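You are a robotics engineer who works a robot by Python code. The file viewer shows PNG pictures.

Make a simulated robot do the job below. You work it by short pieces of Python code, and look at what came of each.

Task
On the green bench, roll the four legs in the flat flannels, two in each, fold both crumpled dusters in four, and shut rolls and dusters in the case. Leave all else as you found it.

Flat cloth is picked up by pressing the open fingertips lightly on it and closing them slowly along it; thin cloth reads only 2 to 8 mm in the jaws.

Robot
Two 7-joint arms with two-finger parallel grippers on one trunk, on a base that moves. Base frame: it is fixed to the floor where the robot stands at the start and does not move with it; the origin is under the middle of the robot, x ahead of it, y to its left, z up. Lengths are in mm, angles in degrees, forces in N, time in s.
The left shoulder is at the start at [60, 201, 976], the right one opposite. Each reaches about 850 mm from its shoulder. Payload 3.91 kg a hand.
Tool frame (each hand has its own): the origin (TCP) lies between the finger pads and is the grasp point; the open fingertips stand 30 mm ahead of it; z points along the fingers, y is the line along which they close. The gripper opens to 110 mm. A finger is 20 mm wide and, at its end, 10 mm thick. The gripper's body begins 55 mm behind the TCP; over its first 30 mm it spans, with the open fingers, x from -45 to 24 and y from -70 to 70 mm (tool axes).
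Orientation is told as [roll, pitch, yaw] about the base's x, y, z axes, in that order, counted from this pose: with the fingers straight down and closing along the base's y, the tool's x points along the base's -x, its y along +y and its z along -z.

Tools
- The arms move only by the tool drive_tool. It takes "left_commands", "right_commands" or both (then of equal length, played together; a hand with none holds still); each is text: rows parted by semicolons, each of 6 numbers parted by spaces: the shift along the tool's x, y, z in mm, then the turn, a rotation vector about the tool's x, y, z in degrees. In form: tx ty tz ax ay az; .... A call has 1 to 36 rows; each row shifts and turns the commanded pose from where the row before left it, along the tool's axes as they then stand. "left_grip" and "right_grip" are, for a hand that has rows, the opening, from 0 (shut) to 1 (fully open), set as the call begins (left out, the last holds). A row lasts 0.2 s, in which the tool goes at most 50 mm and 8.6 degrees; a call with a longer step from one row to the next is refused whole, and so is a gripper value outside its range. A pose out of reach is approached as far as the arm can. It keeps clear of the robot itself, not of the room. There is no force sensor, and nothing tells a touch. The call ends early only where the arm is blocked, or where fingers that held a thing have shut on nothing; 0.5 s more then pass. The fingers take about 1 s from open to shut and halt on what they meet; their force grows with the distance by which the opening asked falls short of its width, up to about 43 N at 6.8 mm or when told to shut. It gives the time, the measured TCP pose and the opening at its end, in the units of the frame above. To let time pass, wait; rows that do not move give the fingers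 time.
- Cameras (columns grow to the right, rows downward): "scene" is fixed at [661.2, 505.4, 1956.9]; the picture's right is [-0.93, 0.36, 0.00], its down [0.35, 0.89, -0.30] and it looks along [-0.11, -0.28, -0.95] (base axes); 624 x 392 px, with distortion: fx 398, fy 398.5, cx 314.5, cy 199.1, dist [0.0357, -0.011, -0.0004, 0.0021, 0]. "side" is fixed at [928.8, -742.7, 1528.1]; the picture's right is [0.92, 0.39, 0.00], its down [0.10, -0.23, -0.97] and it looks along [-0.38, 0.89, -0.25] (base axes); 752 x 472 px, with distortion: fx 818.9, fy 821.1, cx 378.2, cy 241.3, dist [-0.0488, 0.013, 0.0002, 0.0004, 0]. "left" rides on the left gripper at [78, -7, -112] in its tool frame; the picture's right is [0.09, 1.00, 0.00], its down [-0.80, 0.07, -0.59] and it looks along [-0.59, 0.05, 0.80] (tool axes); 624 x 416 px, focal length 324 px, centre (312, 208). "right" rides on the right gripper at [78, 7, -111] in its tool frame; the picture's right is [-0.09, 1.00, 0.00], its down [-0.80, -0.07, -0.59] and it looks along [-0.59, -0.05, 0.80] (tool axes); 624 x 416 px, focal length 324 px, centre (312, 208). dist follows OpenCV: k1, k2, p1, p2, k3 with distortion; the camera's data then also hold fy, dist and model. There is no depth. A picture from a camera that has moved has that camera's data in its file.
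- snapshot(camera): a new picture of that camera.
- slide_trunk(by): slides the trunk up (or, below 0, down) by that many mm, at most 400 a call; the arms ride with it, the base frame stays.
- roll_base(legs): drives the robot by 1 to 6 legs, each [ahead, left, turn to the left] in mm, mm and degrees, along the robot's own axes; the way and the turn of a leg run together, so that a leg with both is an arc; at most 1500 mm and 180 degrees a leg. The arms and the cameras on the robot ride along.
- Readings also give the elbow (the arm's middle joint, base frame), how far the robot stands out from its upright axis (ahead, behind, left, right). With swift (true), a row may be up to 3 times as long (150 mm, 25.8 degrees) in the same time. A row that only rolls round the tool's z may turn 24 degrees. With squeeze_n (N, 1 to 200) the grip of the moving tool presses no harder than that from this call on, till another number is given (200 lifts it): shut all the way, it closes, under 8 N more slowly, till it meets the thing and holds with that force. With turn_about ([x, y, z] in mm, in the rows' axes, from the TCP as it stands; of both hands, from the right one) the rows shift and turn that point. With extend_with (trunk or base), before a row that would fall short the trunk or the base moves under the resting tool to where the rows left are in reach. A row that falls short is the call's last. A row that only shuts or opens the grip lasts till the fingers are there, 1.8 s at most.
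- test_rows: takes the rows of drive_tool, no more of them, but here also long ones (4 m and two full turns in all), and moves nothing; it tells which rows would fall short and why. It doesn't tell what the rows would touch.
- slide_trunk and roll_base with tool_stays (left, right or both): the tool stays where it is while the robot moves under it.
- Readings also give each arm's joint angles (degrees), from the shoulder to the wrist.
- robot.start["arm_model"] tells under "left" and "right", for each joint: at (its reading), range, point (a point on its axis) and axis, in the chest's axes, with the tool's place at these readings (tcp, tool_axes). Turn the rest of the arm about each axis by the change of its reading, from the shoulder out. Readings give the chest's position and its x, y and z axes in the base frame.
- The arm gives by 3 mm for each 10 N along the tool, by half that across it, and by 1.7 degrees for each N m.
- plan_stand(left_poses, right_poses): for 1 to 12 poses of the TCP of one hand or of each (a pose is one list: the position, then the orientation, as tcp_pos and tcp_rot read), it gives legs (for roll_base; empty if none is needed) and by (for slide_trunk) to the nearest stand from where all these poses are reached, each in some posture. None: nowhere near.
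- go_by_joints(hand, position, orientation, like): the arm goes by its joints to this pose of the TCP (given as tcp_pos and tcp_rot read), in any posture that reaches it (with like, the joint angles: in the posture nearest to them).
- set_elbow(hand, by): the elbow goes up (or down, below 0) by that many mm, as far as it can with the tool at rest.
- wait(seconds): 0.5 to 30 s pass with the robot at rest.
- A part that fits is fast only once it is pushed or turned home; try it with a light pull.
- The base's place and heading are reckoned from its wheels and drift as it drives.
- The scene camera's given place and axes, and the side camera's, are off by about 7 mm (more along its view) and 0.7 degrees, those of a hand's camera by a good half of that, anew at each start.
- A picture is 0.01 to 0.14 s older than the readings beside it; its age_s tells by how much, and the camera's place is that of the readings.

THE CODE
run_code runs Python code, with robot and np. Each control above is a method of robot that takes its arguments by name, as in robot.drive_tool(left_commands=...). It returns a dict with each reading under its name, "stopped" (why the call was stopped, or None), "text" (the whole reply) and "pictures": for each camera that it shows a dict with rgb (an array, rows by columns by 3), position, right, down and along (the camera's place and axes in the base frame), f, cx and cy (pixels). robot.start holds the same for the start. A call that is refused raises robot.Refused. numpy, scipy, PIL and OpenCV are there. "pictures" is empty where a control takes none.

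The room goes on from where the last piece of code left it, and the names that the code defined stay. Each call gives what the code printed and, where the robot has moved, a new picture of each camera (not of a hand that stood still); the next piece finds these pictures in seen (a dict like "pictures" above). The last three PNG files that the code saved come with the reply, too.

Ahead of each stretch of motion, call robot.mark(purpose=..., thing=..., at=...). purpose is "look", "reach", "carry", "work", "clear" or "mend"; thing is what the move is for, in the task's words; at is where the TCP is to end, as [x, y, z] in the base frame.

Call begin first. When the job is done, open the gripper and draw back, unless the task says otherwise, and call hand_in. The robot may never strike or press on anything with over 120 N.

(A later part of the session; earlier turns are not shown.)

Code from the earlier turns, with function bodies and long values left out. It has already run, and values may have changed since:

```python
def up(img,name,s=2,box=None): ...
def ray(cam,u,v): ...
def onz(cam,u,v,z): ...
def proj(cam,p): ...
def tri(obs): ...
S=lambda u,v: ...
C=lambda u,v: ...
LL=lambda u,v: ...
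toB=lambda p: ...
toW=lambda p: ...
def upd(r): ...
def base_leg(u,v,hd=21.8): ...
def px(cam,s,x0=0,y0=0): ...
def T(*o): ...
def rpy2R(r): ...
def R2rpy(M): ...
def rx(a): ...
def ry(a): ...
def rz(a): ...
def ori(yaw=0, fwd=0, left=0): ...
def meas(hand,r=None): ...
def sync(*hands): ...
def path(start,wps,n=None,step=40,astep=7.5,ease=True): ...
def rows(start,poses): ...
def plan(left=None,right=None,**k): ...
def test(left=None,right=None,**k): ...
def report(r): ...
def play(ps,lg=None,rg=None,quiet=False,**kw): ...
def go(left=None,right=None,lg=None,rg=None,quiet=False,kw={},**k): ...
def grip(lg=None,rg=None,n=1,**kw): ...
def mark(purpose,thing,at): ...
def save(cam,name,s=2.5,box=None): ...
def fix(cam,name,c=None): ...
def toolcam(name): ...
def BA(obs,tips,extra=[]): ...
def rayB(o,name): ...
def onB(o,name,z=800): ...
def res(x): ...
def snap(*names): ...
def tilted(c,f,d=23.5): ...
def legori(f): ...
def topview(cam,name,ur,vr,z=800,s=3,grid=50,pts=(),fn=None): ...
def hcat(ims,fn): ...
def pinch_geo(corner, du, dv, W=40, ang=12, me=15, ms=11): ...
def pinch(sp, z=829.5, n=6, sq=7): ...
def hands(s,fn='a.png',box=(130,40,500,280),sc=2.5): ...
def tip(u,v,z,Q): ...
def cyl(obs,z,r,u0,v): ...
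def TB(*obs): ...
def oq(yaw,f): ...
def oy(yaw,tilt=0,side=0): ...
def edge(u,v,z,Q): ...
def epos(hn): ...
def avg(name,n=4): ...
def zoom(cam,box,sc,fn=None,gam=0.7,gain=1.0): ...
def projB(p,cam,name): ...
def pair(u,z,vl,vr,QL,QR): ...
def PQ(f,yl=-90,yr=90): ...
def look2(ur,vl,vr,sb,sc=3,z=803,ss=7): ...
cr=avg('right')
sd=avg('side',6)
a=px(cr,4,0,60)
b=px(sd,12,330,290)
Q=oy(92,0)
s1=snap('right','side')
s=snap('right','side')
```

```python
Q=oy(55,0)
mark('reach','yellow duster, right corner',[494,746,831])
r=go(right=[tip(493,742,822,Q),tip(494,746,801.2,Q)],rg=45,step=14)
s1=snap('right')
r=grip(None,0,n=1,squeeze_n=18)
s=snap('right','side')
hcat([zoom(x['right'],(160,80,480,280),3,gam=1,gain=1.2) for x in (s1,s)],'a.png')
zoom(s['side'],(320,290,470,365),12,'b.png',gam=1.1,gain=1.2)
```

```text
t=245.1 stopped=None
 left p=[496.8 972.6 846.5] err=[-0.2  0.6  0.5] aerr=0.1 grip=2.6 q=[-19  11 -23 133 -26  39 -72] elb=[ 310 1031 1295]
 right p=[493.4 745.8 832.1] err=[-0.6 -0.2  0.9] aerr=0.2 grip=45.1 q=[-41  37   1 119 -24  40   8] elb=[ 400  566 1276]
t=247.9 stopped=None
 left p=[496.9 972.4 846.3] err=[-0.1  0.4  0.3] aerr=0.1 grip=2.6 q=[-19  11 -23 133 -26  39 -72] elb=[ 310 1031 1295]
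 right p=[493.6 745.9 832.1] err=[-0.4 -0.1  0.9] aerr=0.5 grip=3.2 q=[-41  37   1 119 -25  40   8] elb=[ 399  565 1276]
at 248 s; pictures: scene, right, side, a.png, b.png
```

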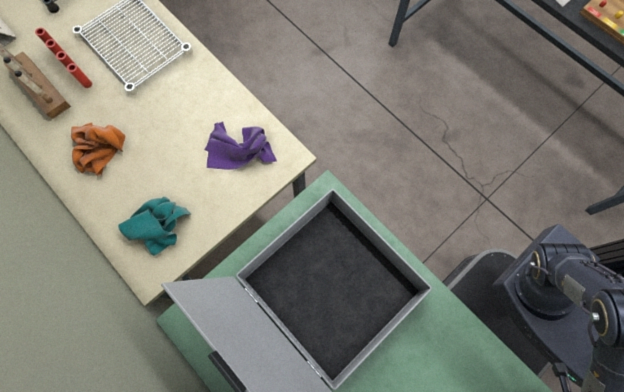

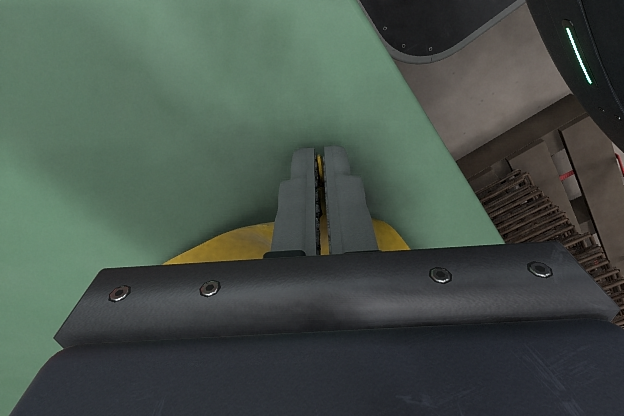

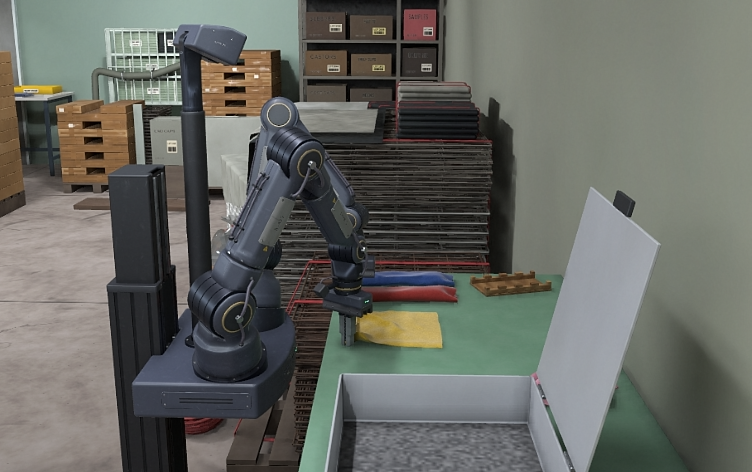

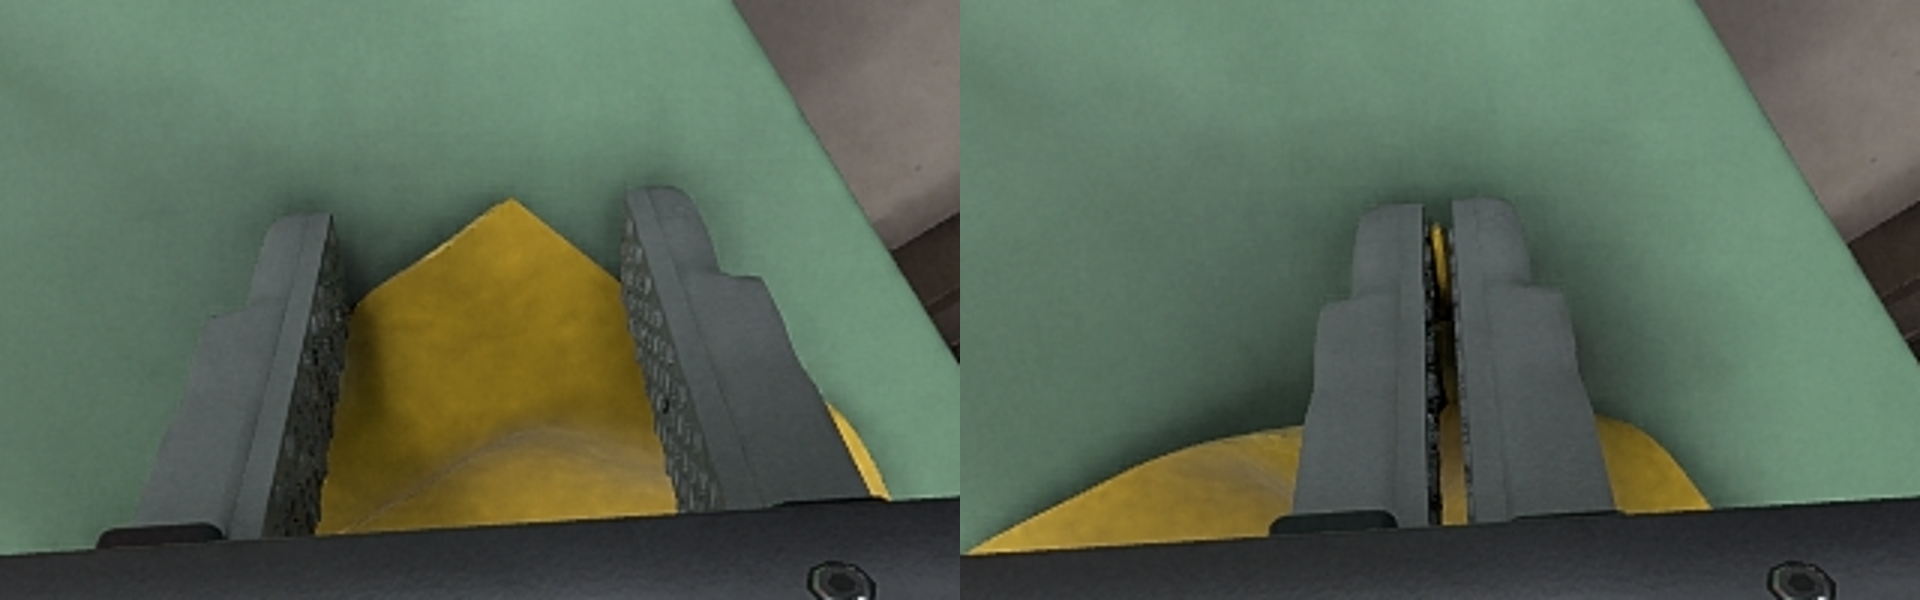

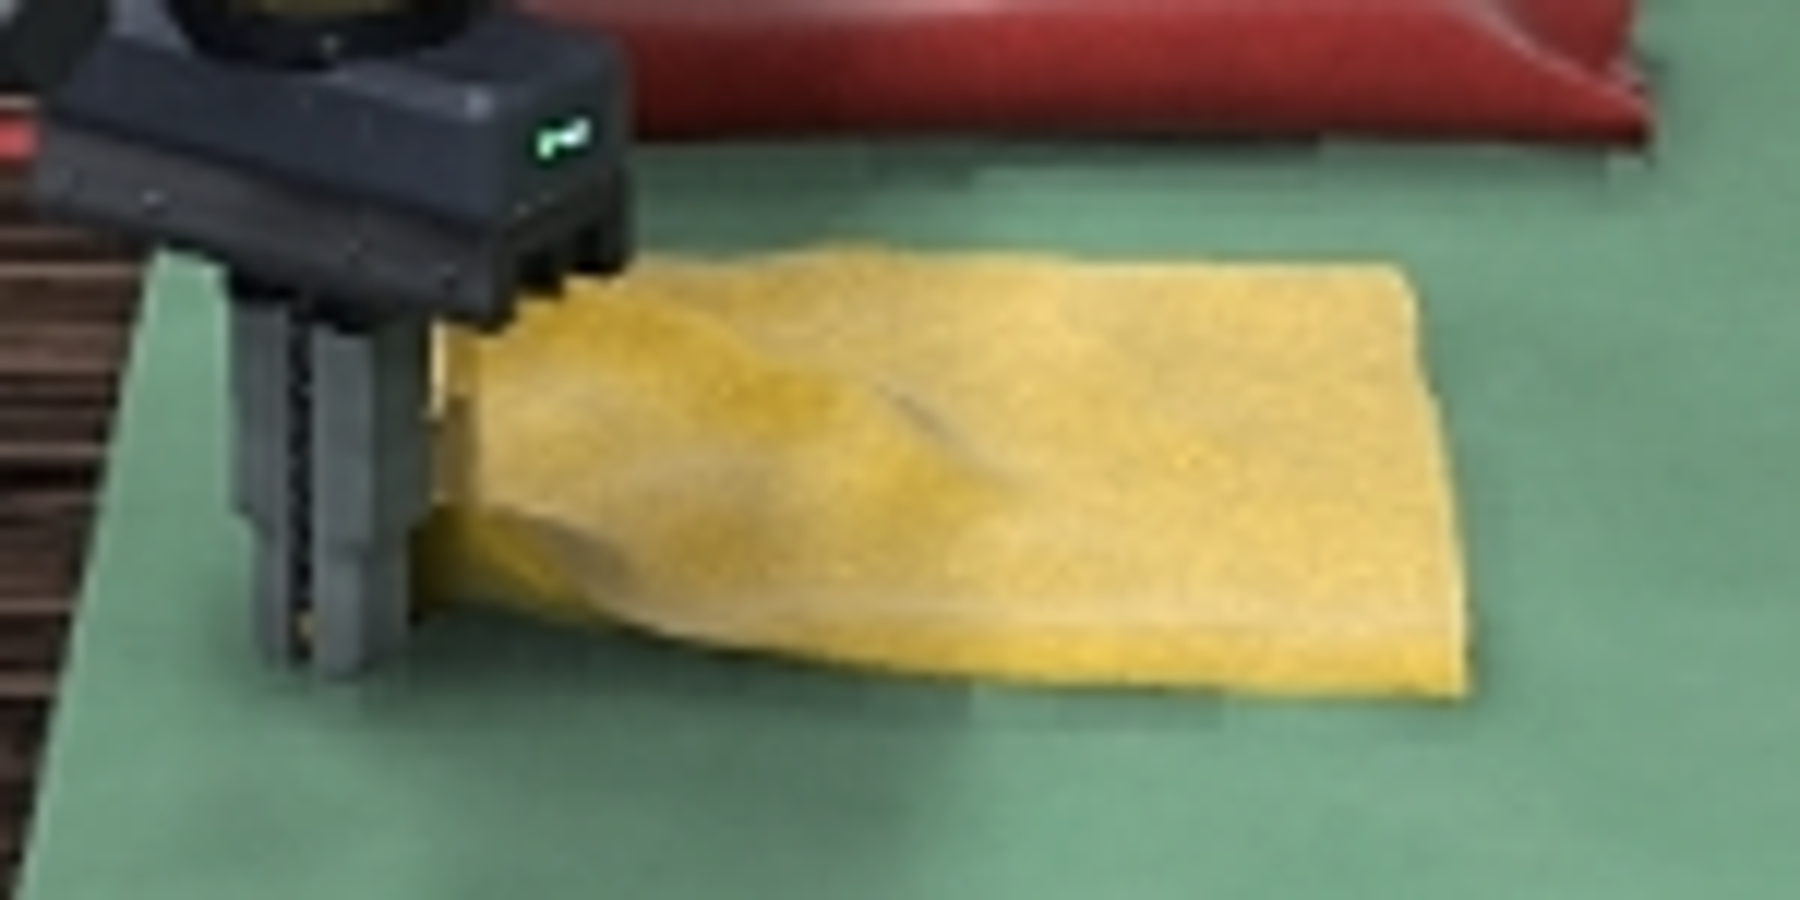

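```python
sd=avg('side',6)
for p in [(436.7,311.7),(441.9,347.7)]: print(p,onB((sd,*p),'side',802))
mark('work','yellow duster, first fold',[706,850,842])
L=[tip(512,970,858,oy(-90)),tip(570,968,890,oy(-92)),tip(630,967,888,oy(-94)),tip(672,966,862,oy(-95))]
R=[tip(510,740,852,oy(65)),tip(568,735,890,oy(78)),tip(628,734,888,oy(88)),tip(670,733,862,oy(95))]
t=test(L,R,step=22);print(t)
if 'every row' in t:
    r=go(left=L,right=R,step=22)
    s=look2((530,790),(820,1040),(660,880),(360,260,500,370),sc=4,ss=10)
```

```text
(436.7, 311.7) [716.  970.2 802. ]
(441.9, 347.7) [714.1 727.1 802. ]
every row is in reach
t=250.7 stopped=None
 left p=[672.4 966.2 891.9] err=[ 0.4  0.2 -0.1] aerr=0.3 grip=2.6 q=[-16  30 -20  95 -12  57 -89] elb=[ 410  993 1268]
 right p=[669.6 732.5 891.2] err=[-0.4 -0.5 -0.8] aerr=0.3 grip=3.2 q=[-22  45  11  85 -27  64 -50] elb=[ 468  534 1232]
at 251 s; pictures: scene, right, left, side, a.png, b.png
```

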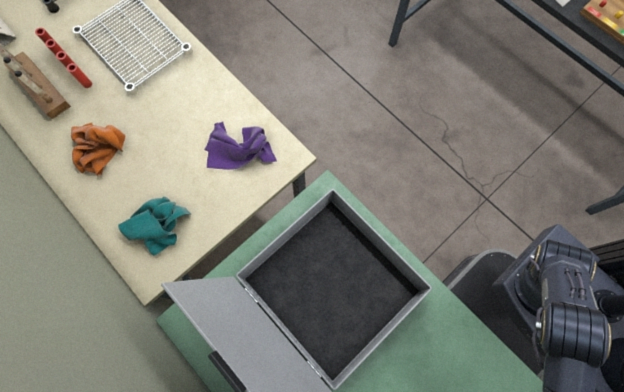

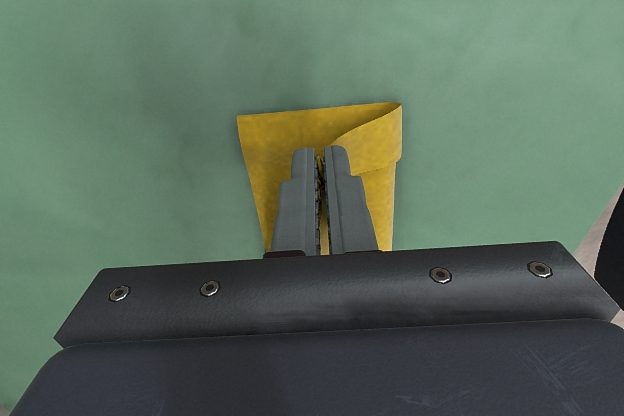

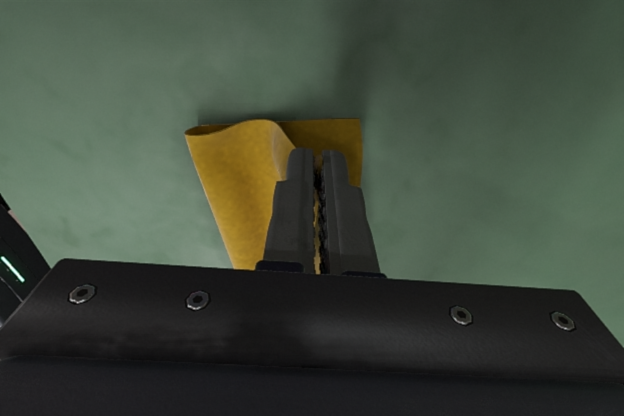

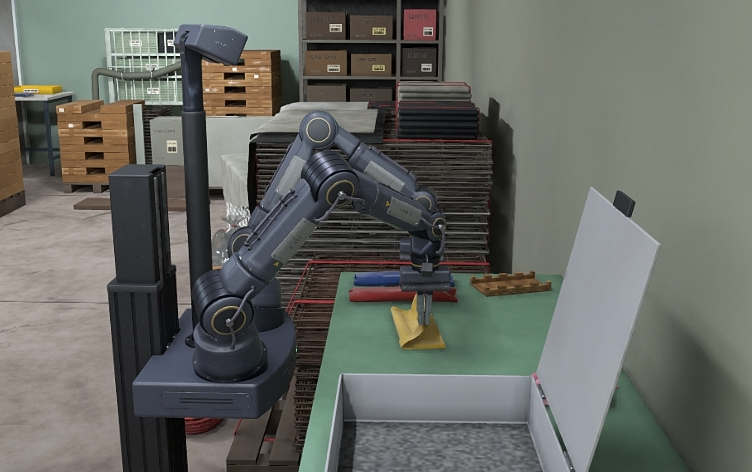

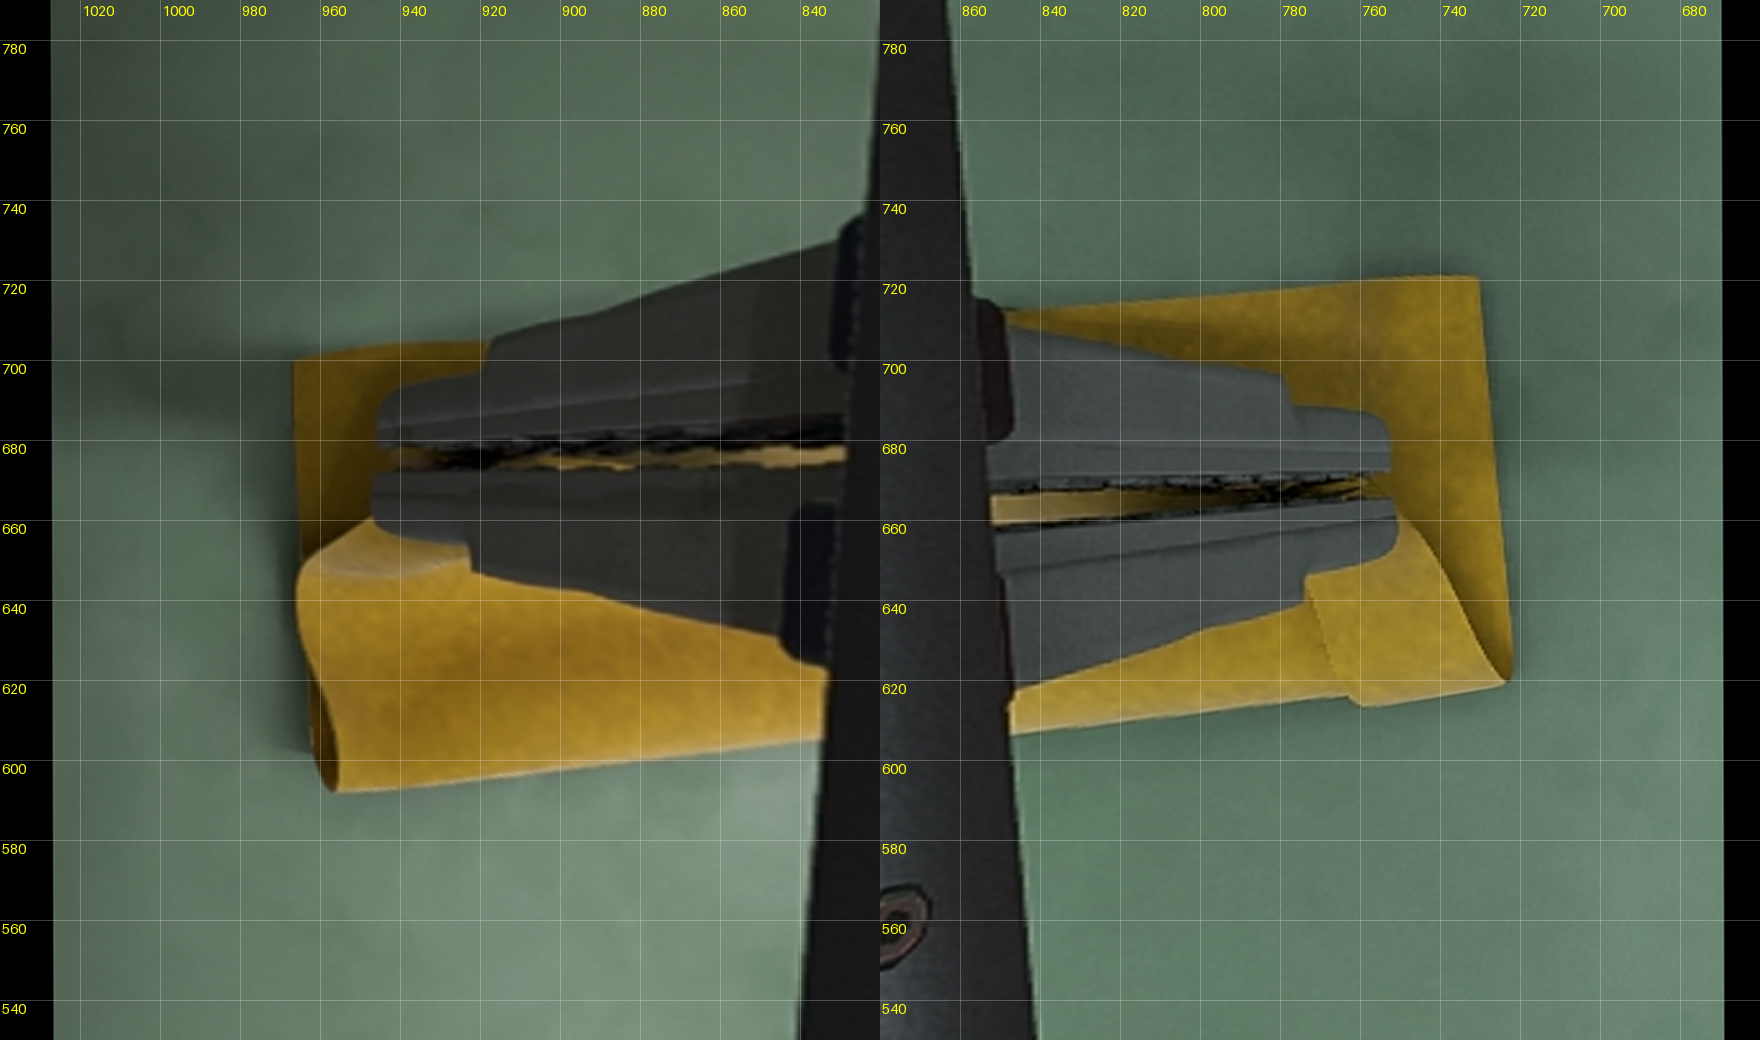

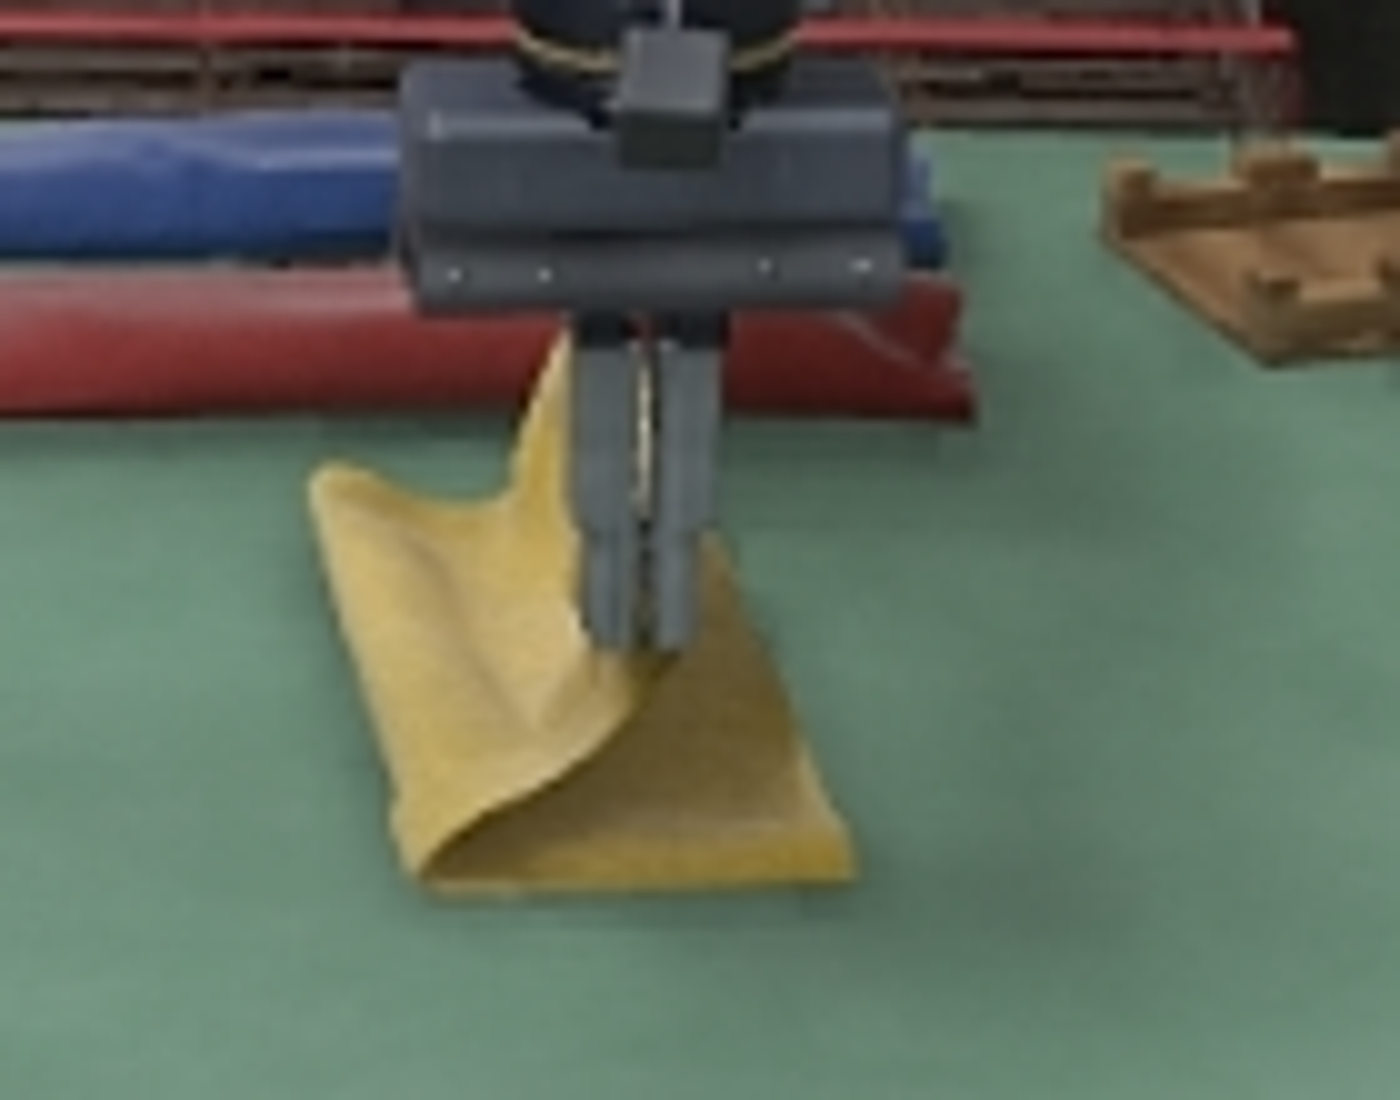

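```python
cr=avg('right');cl=avg('left');sd=avg('side',8)
zoom(cr,(220,85,420,260),7,'a.png',gam=1.2,gain=1.35)
zoom(cl,(170,100,380,275),7,'b.png',gam=1.1,gain=1.6)
zoom(sd,(380,290,460,360),18,'c.png',gam=1.3,gain=1.3)
```

```text
at 251 s; pictures: a.png, b.png, c.png
```

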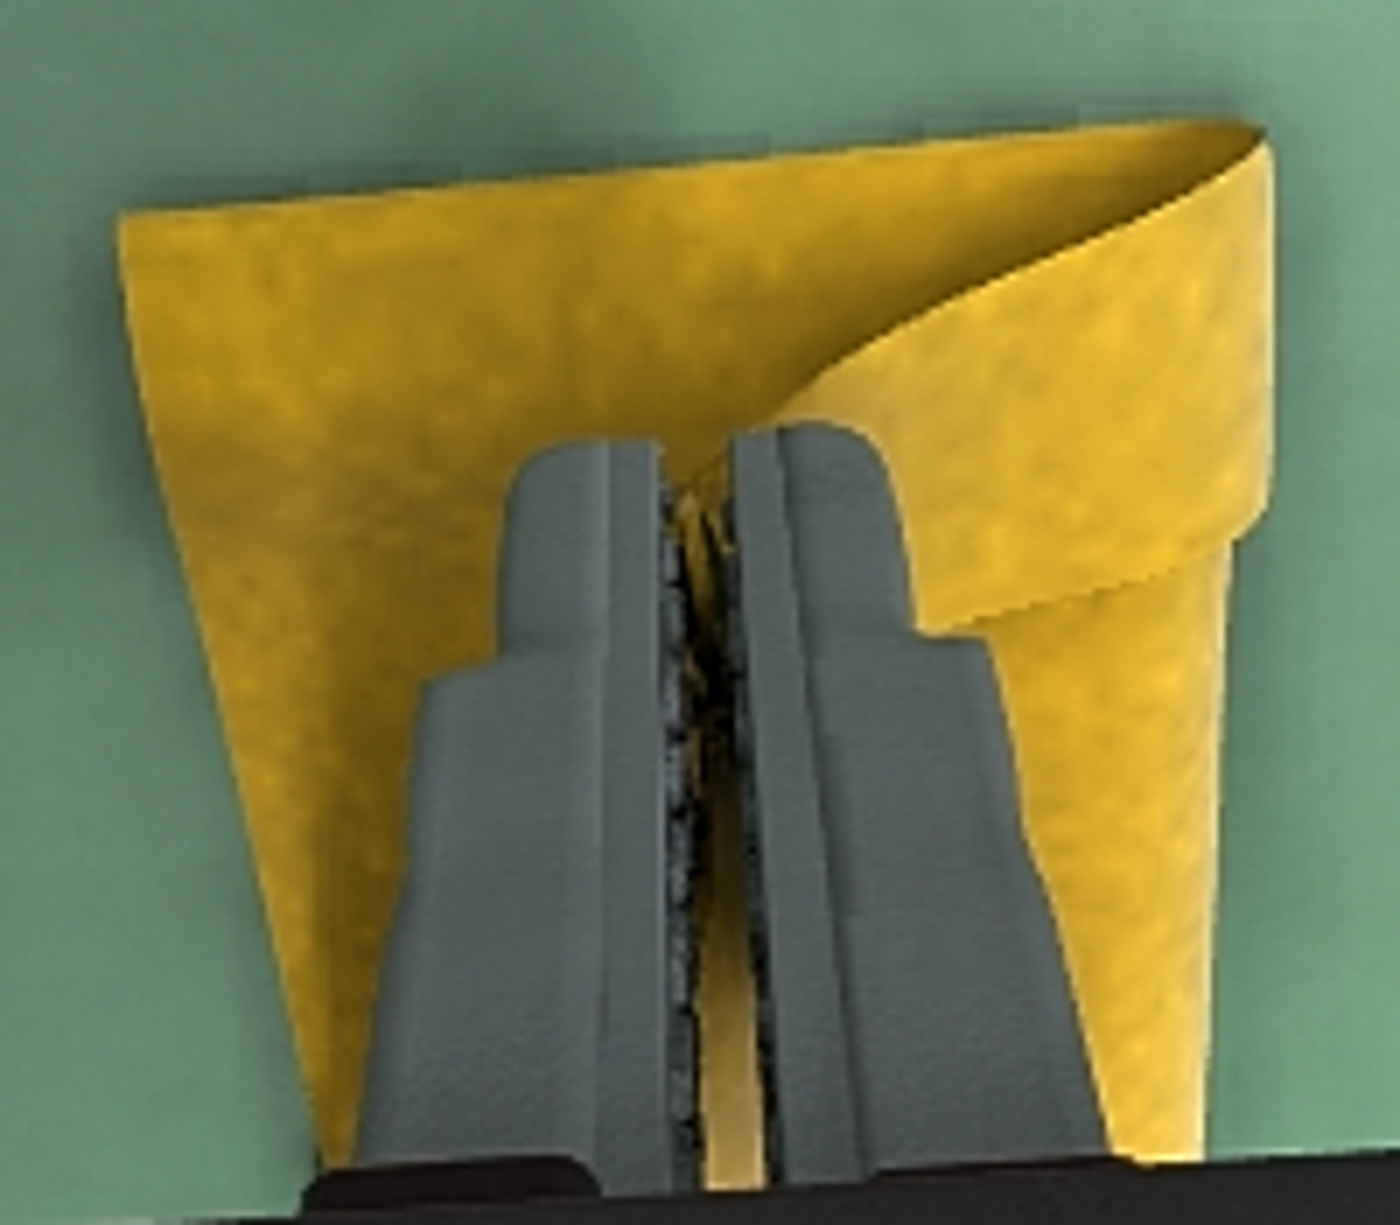

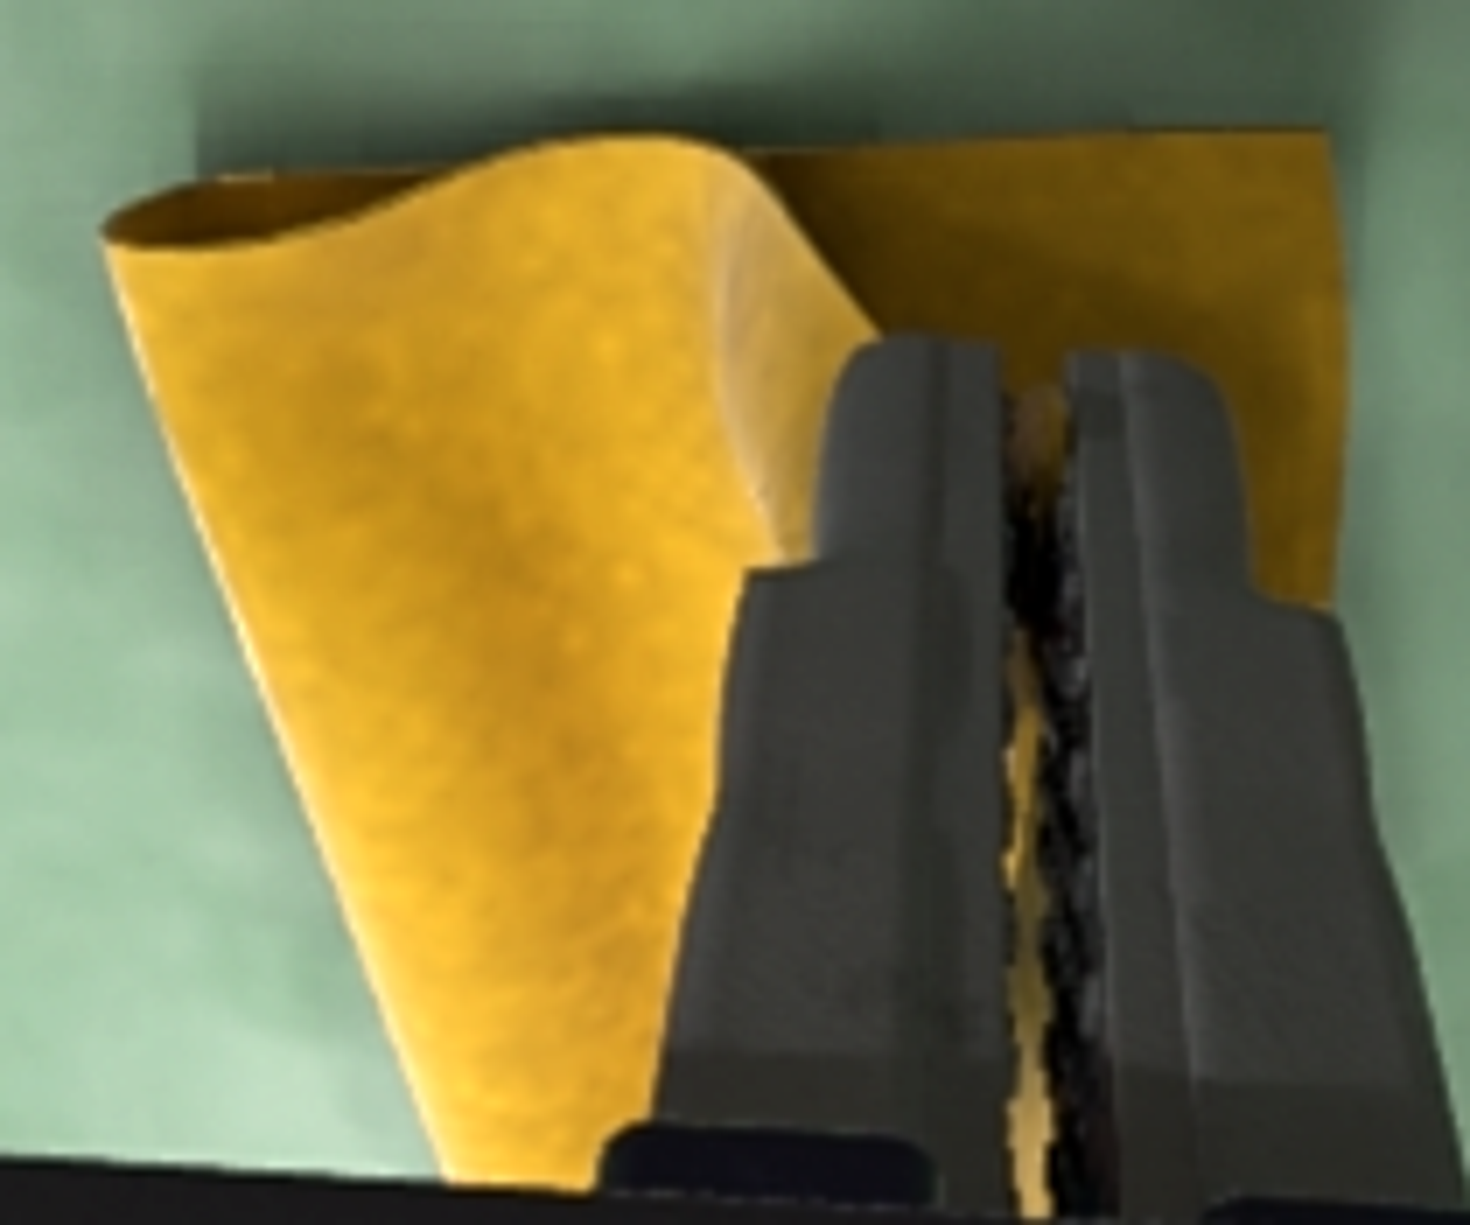

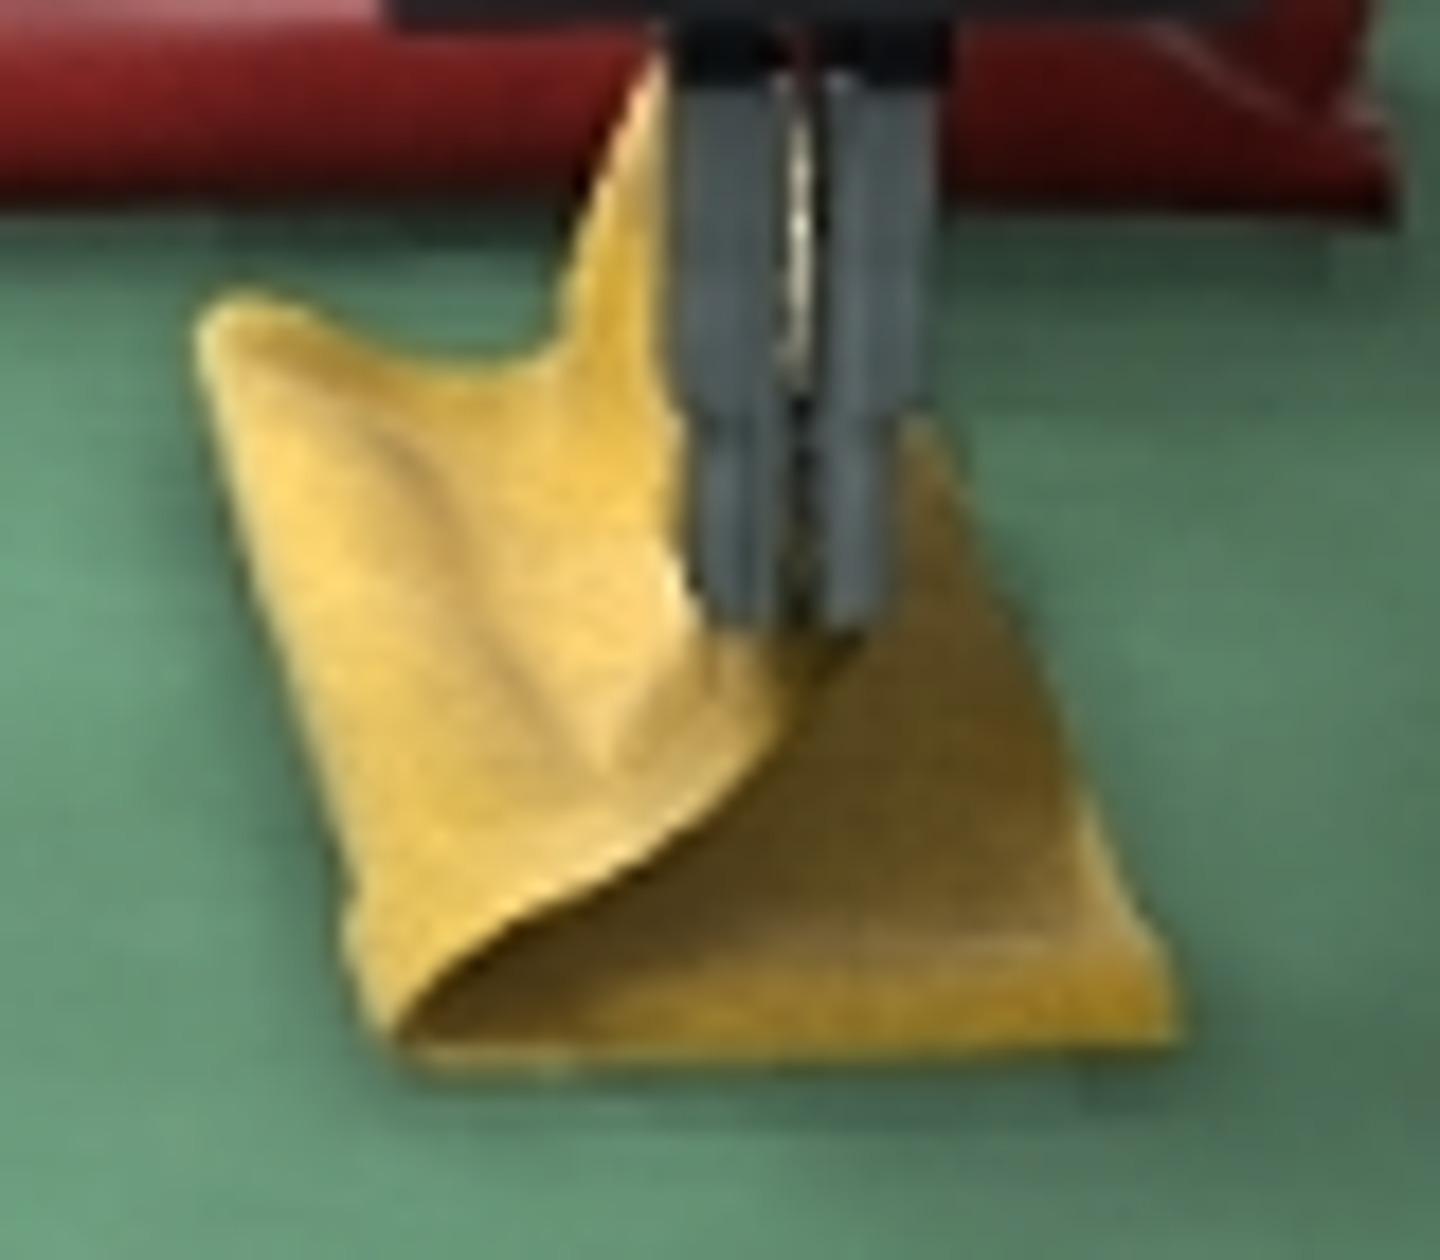

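```python
mark('mend','yellow duster, hem on its right side',[690,850,1110])
L=[tip(680,968,940,oy(-90)),tip(690,972,1078,oy(-80))]
R=[tip(680,730,940,oy(80)),tip(690,726,1078,oy(55))]
t=test(L,R,step=35);print(t)
if 'every row' in t:
    r=go(left=L,right=R,step=35)
    s=snap('left','right','side')
    hcat([zoom(s[k],(150,0,500,280),2.7,gam=.9,gain=1.2) for k in ('right','left')],'a.png')
    zoom(s['side'],(370,190,500,350),7,'b.png')
```

```text
every row is in reach
t=252.8 stopped=None
 left p=[ 689.8  970.1 1108.8] err=[-0.2 -1.9  0.8] aerr=0.4 grip=2.9 q=[-24  24 -22  63 -11  95 -77] elb=[ 377  989 1285]
 right p=[ 689.1  727.9 1109.2] err=[-0.9  1.9  1.2] aerr=0.5 grip=3.2 q=[-32  40   5  51 -19 100 -21] elb=[ 432  554 1258]
at 253 s; pictures: scene, right, left, side, a.png, b.png
```

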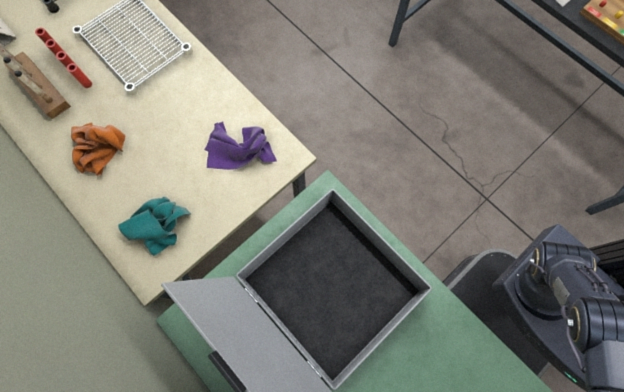

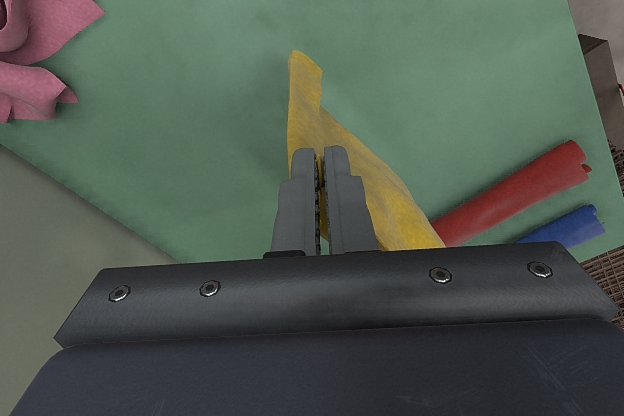

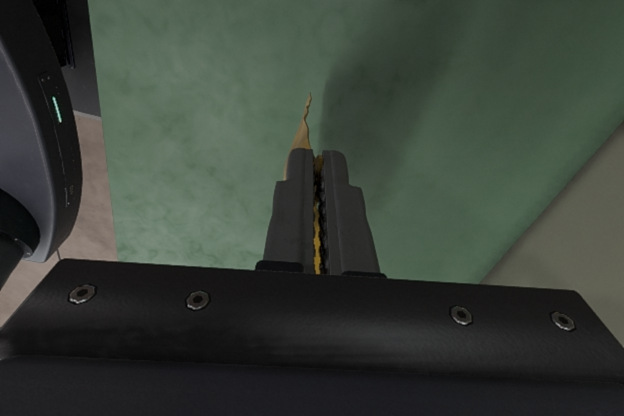

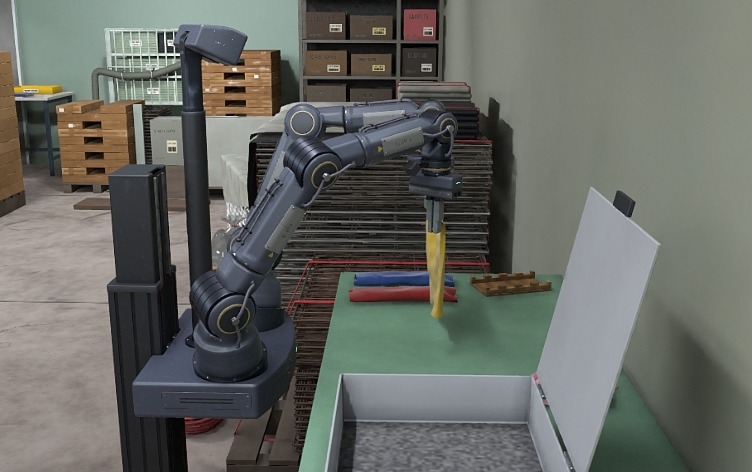

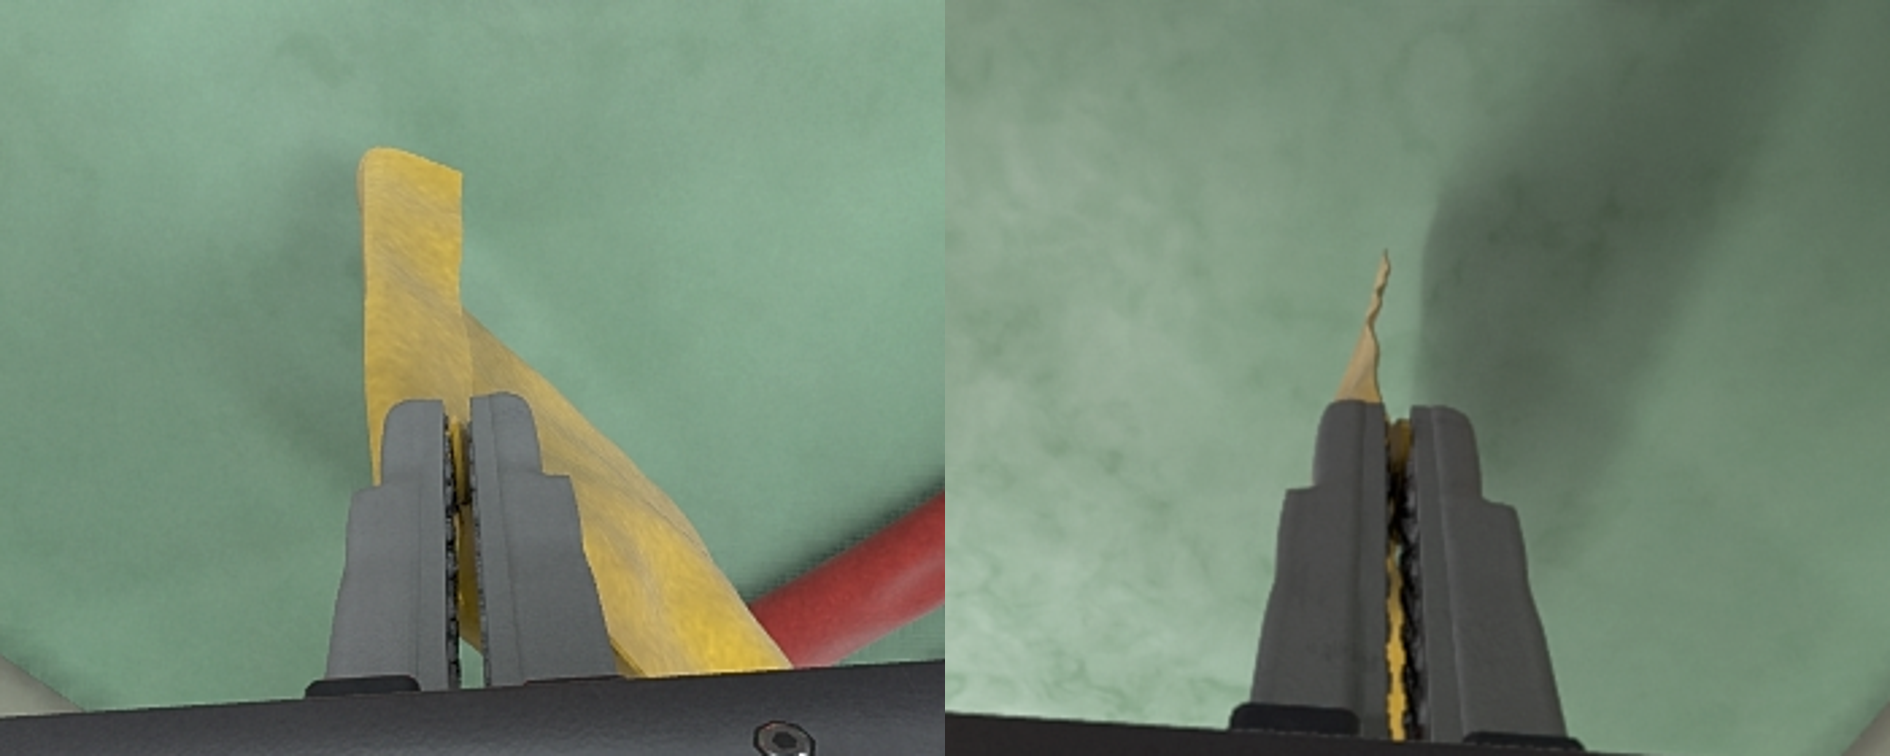

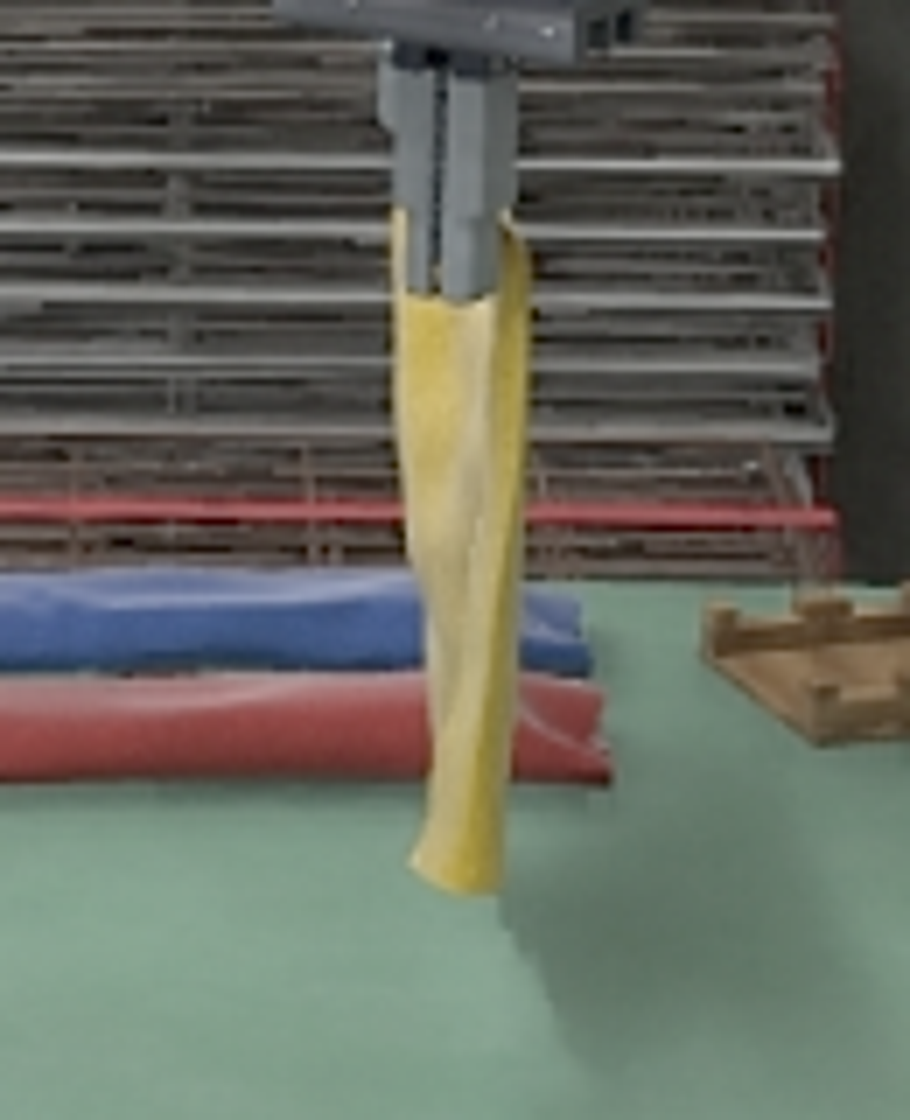

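```python
cr=avg('right');cl=avg('left');sd=avg('side',8)
zoom(cr,(260,35,460,260),5,'a.png',gam=1.3,gain=1.4)
zoom(cl,(270,70,350,170),10,'b.png',gam=1.1,gain=1.5)
zoom(sd,(415,220,460,330),11,'c.png',gam=1.3,gain=1.3)
print('fold end',TB(('right',(cr,292,51)),('side',(sd,440.5,317.5))))
print('hem corner',TB(('right',(cr,322.5,70)),('side',(sd,428.5,313))))
for z in (820,840,860,880,900):
    p=onB((cl,310,93),'left',z);print(z,p,projB(p,cr,'right'),projB(p,sd,'side'))
```

```text
fold end (array([702.7, 705.6, 883.1]), [5.1, 5.1])
hem corner (array([684. , 737.2, 883.2]), [1.9, 1.9])
820 [698.5 923.3 820. ] [396.2 170.9] [431.  311.2]
840 [697.  929.4 840. ] [402.5 180.7] [430.5 302.9]
860 [695.6 935.5 860. ] [409.3 191.2] [430.  294.6]
880 [694.1 941.7 880. ] [416.5 202.3] [429.4 286.4]
900 [692.6 947.8 900. ] [424.2 214.2] [428.9 278.1]
at 256 s; pictures: a.png, b.png, c.png
```

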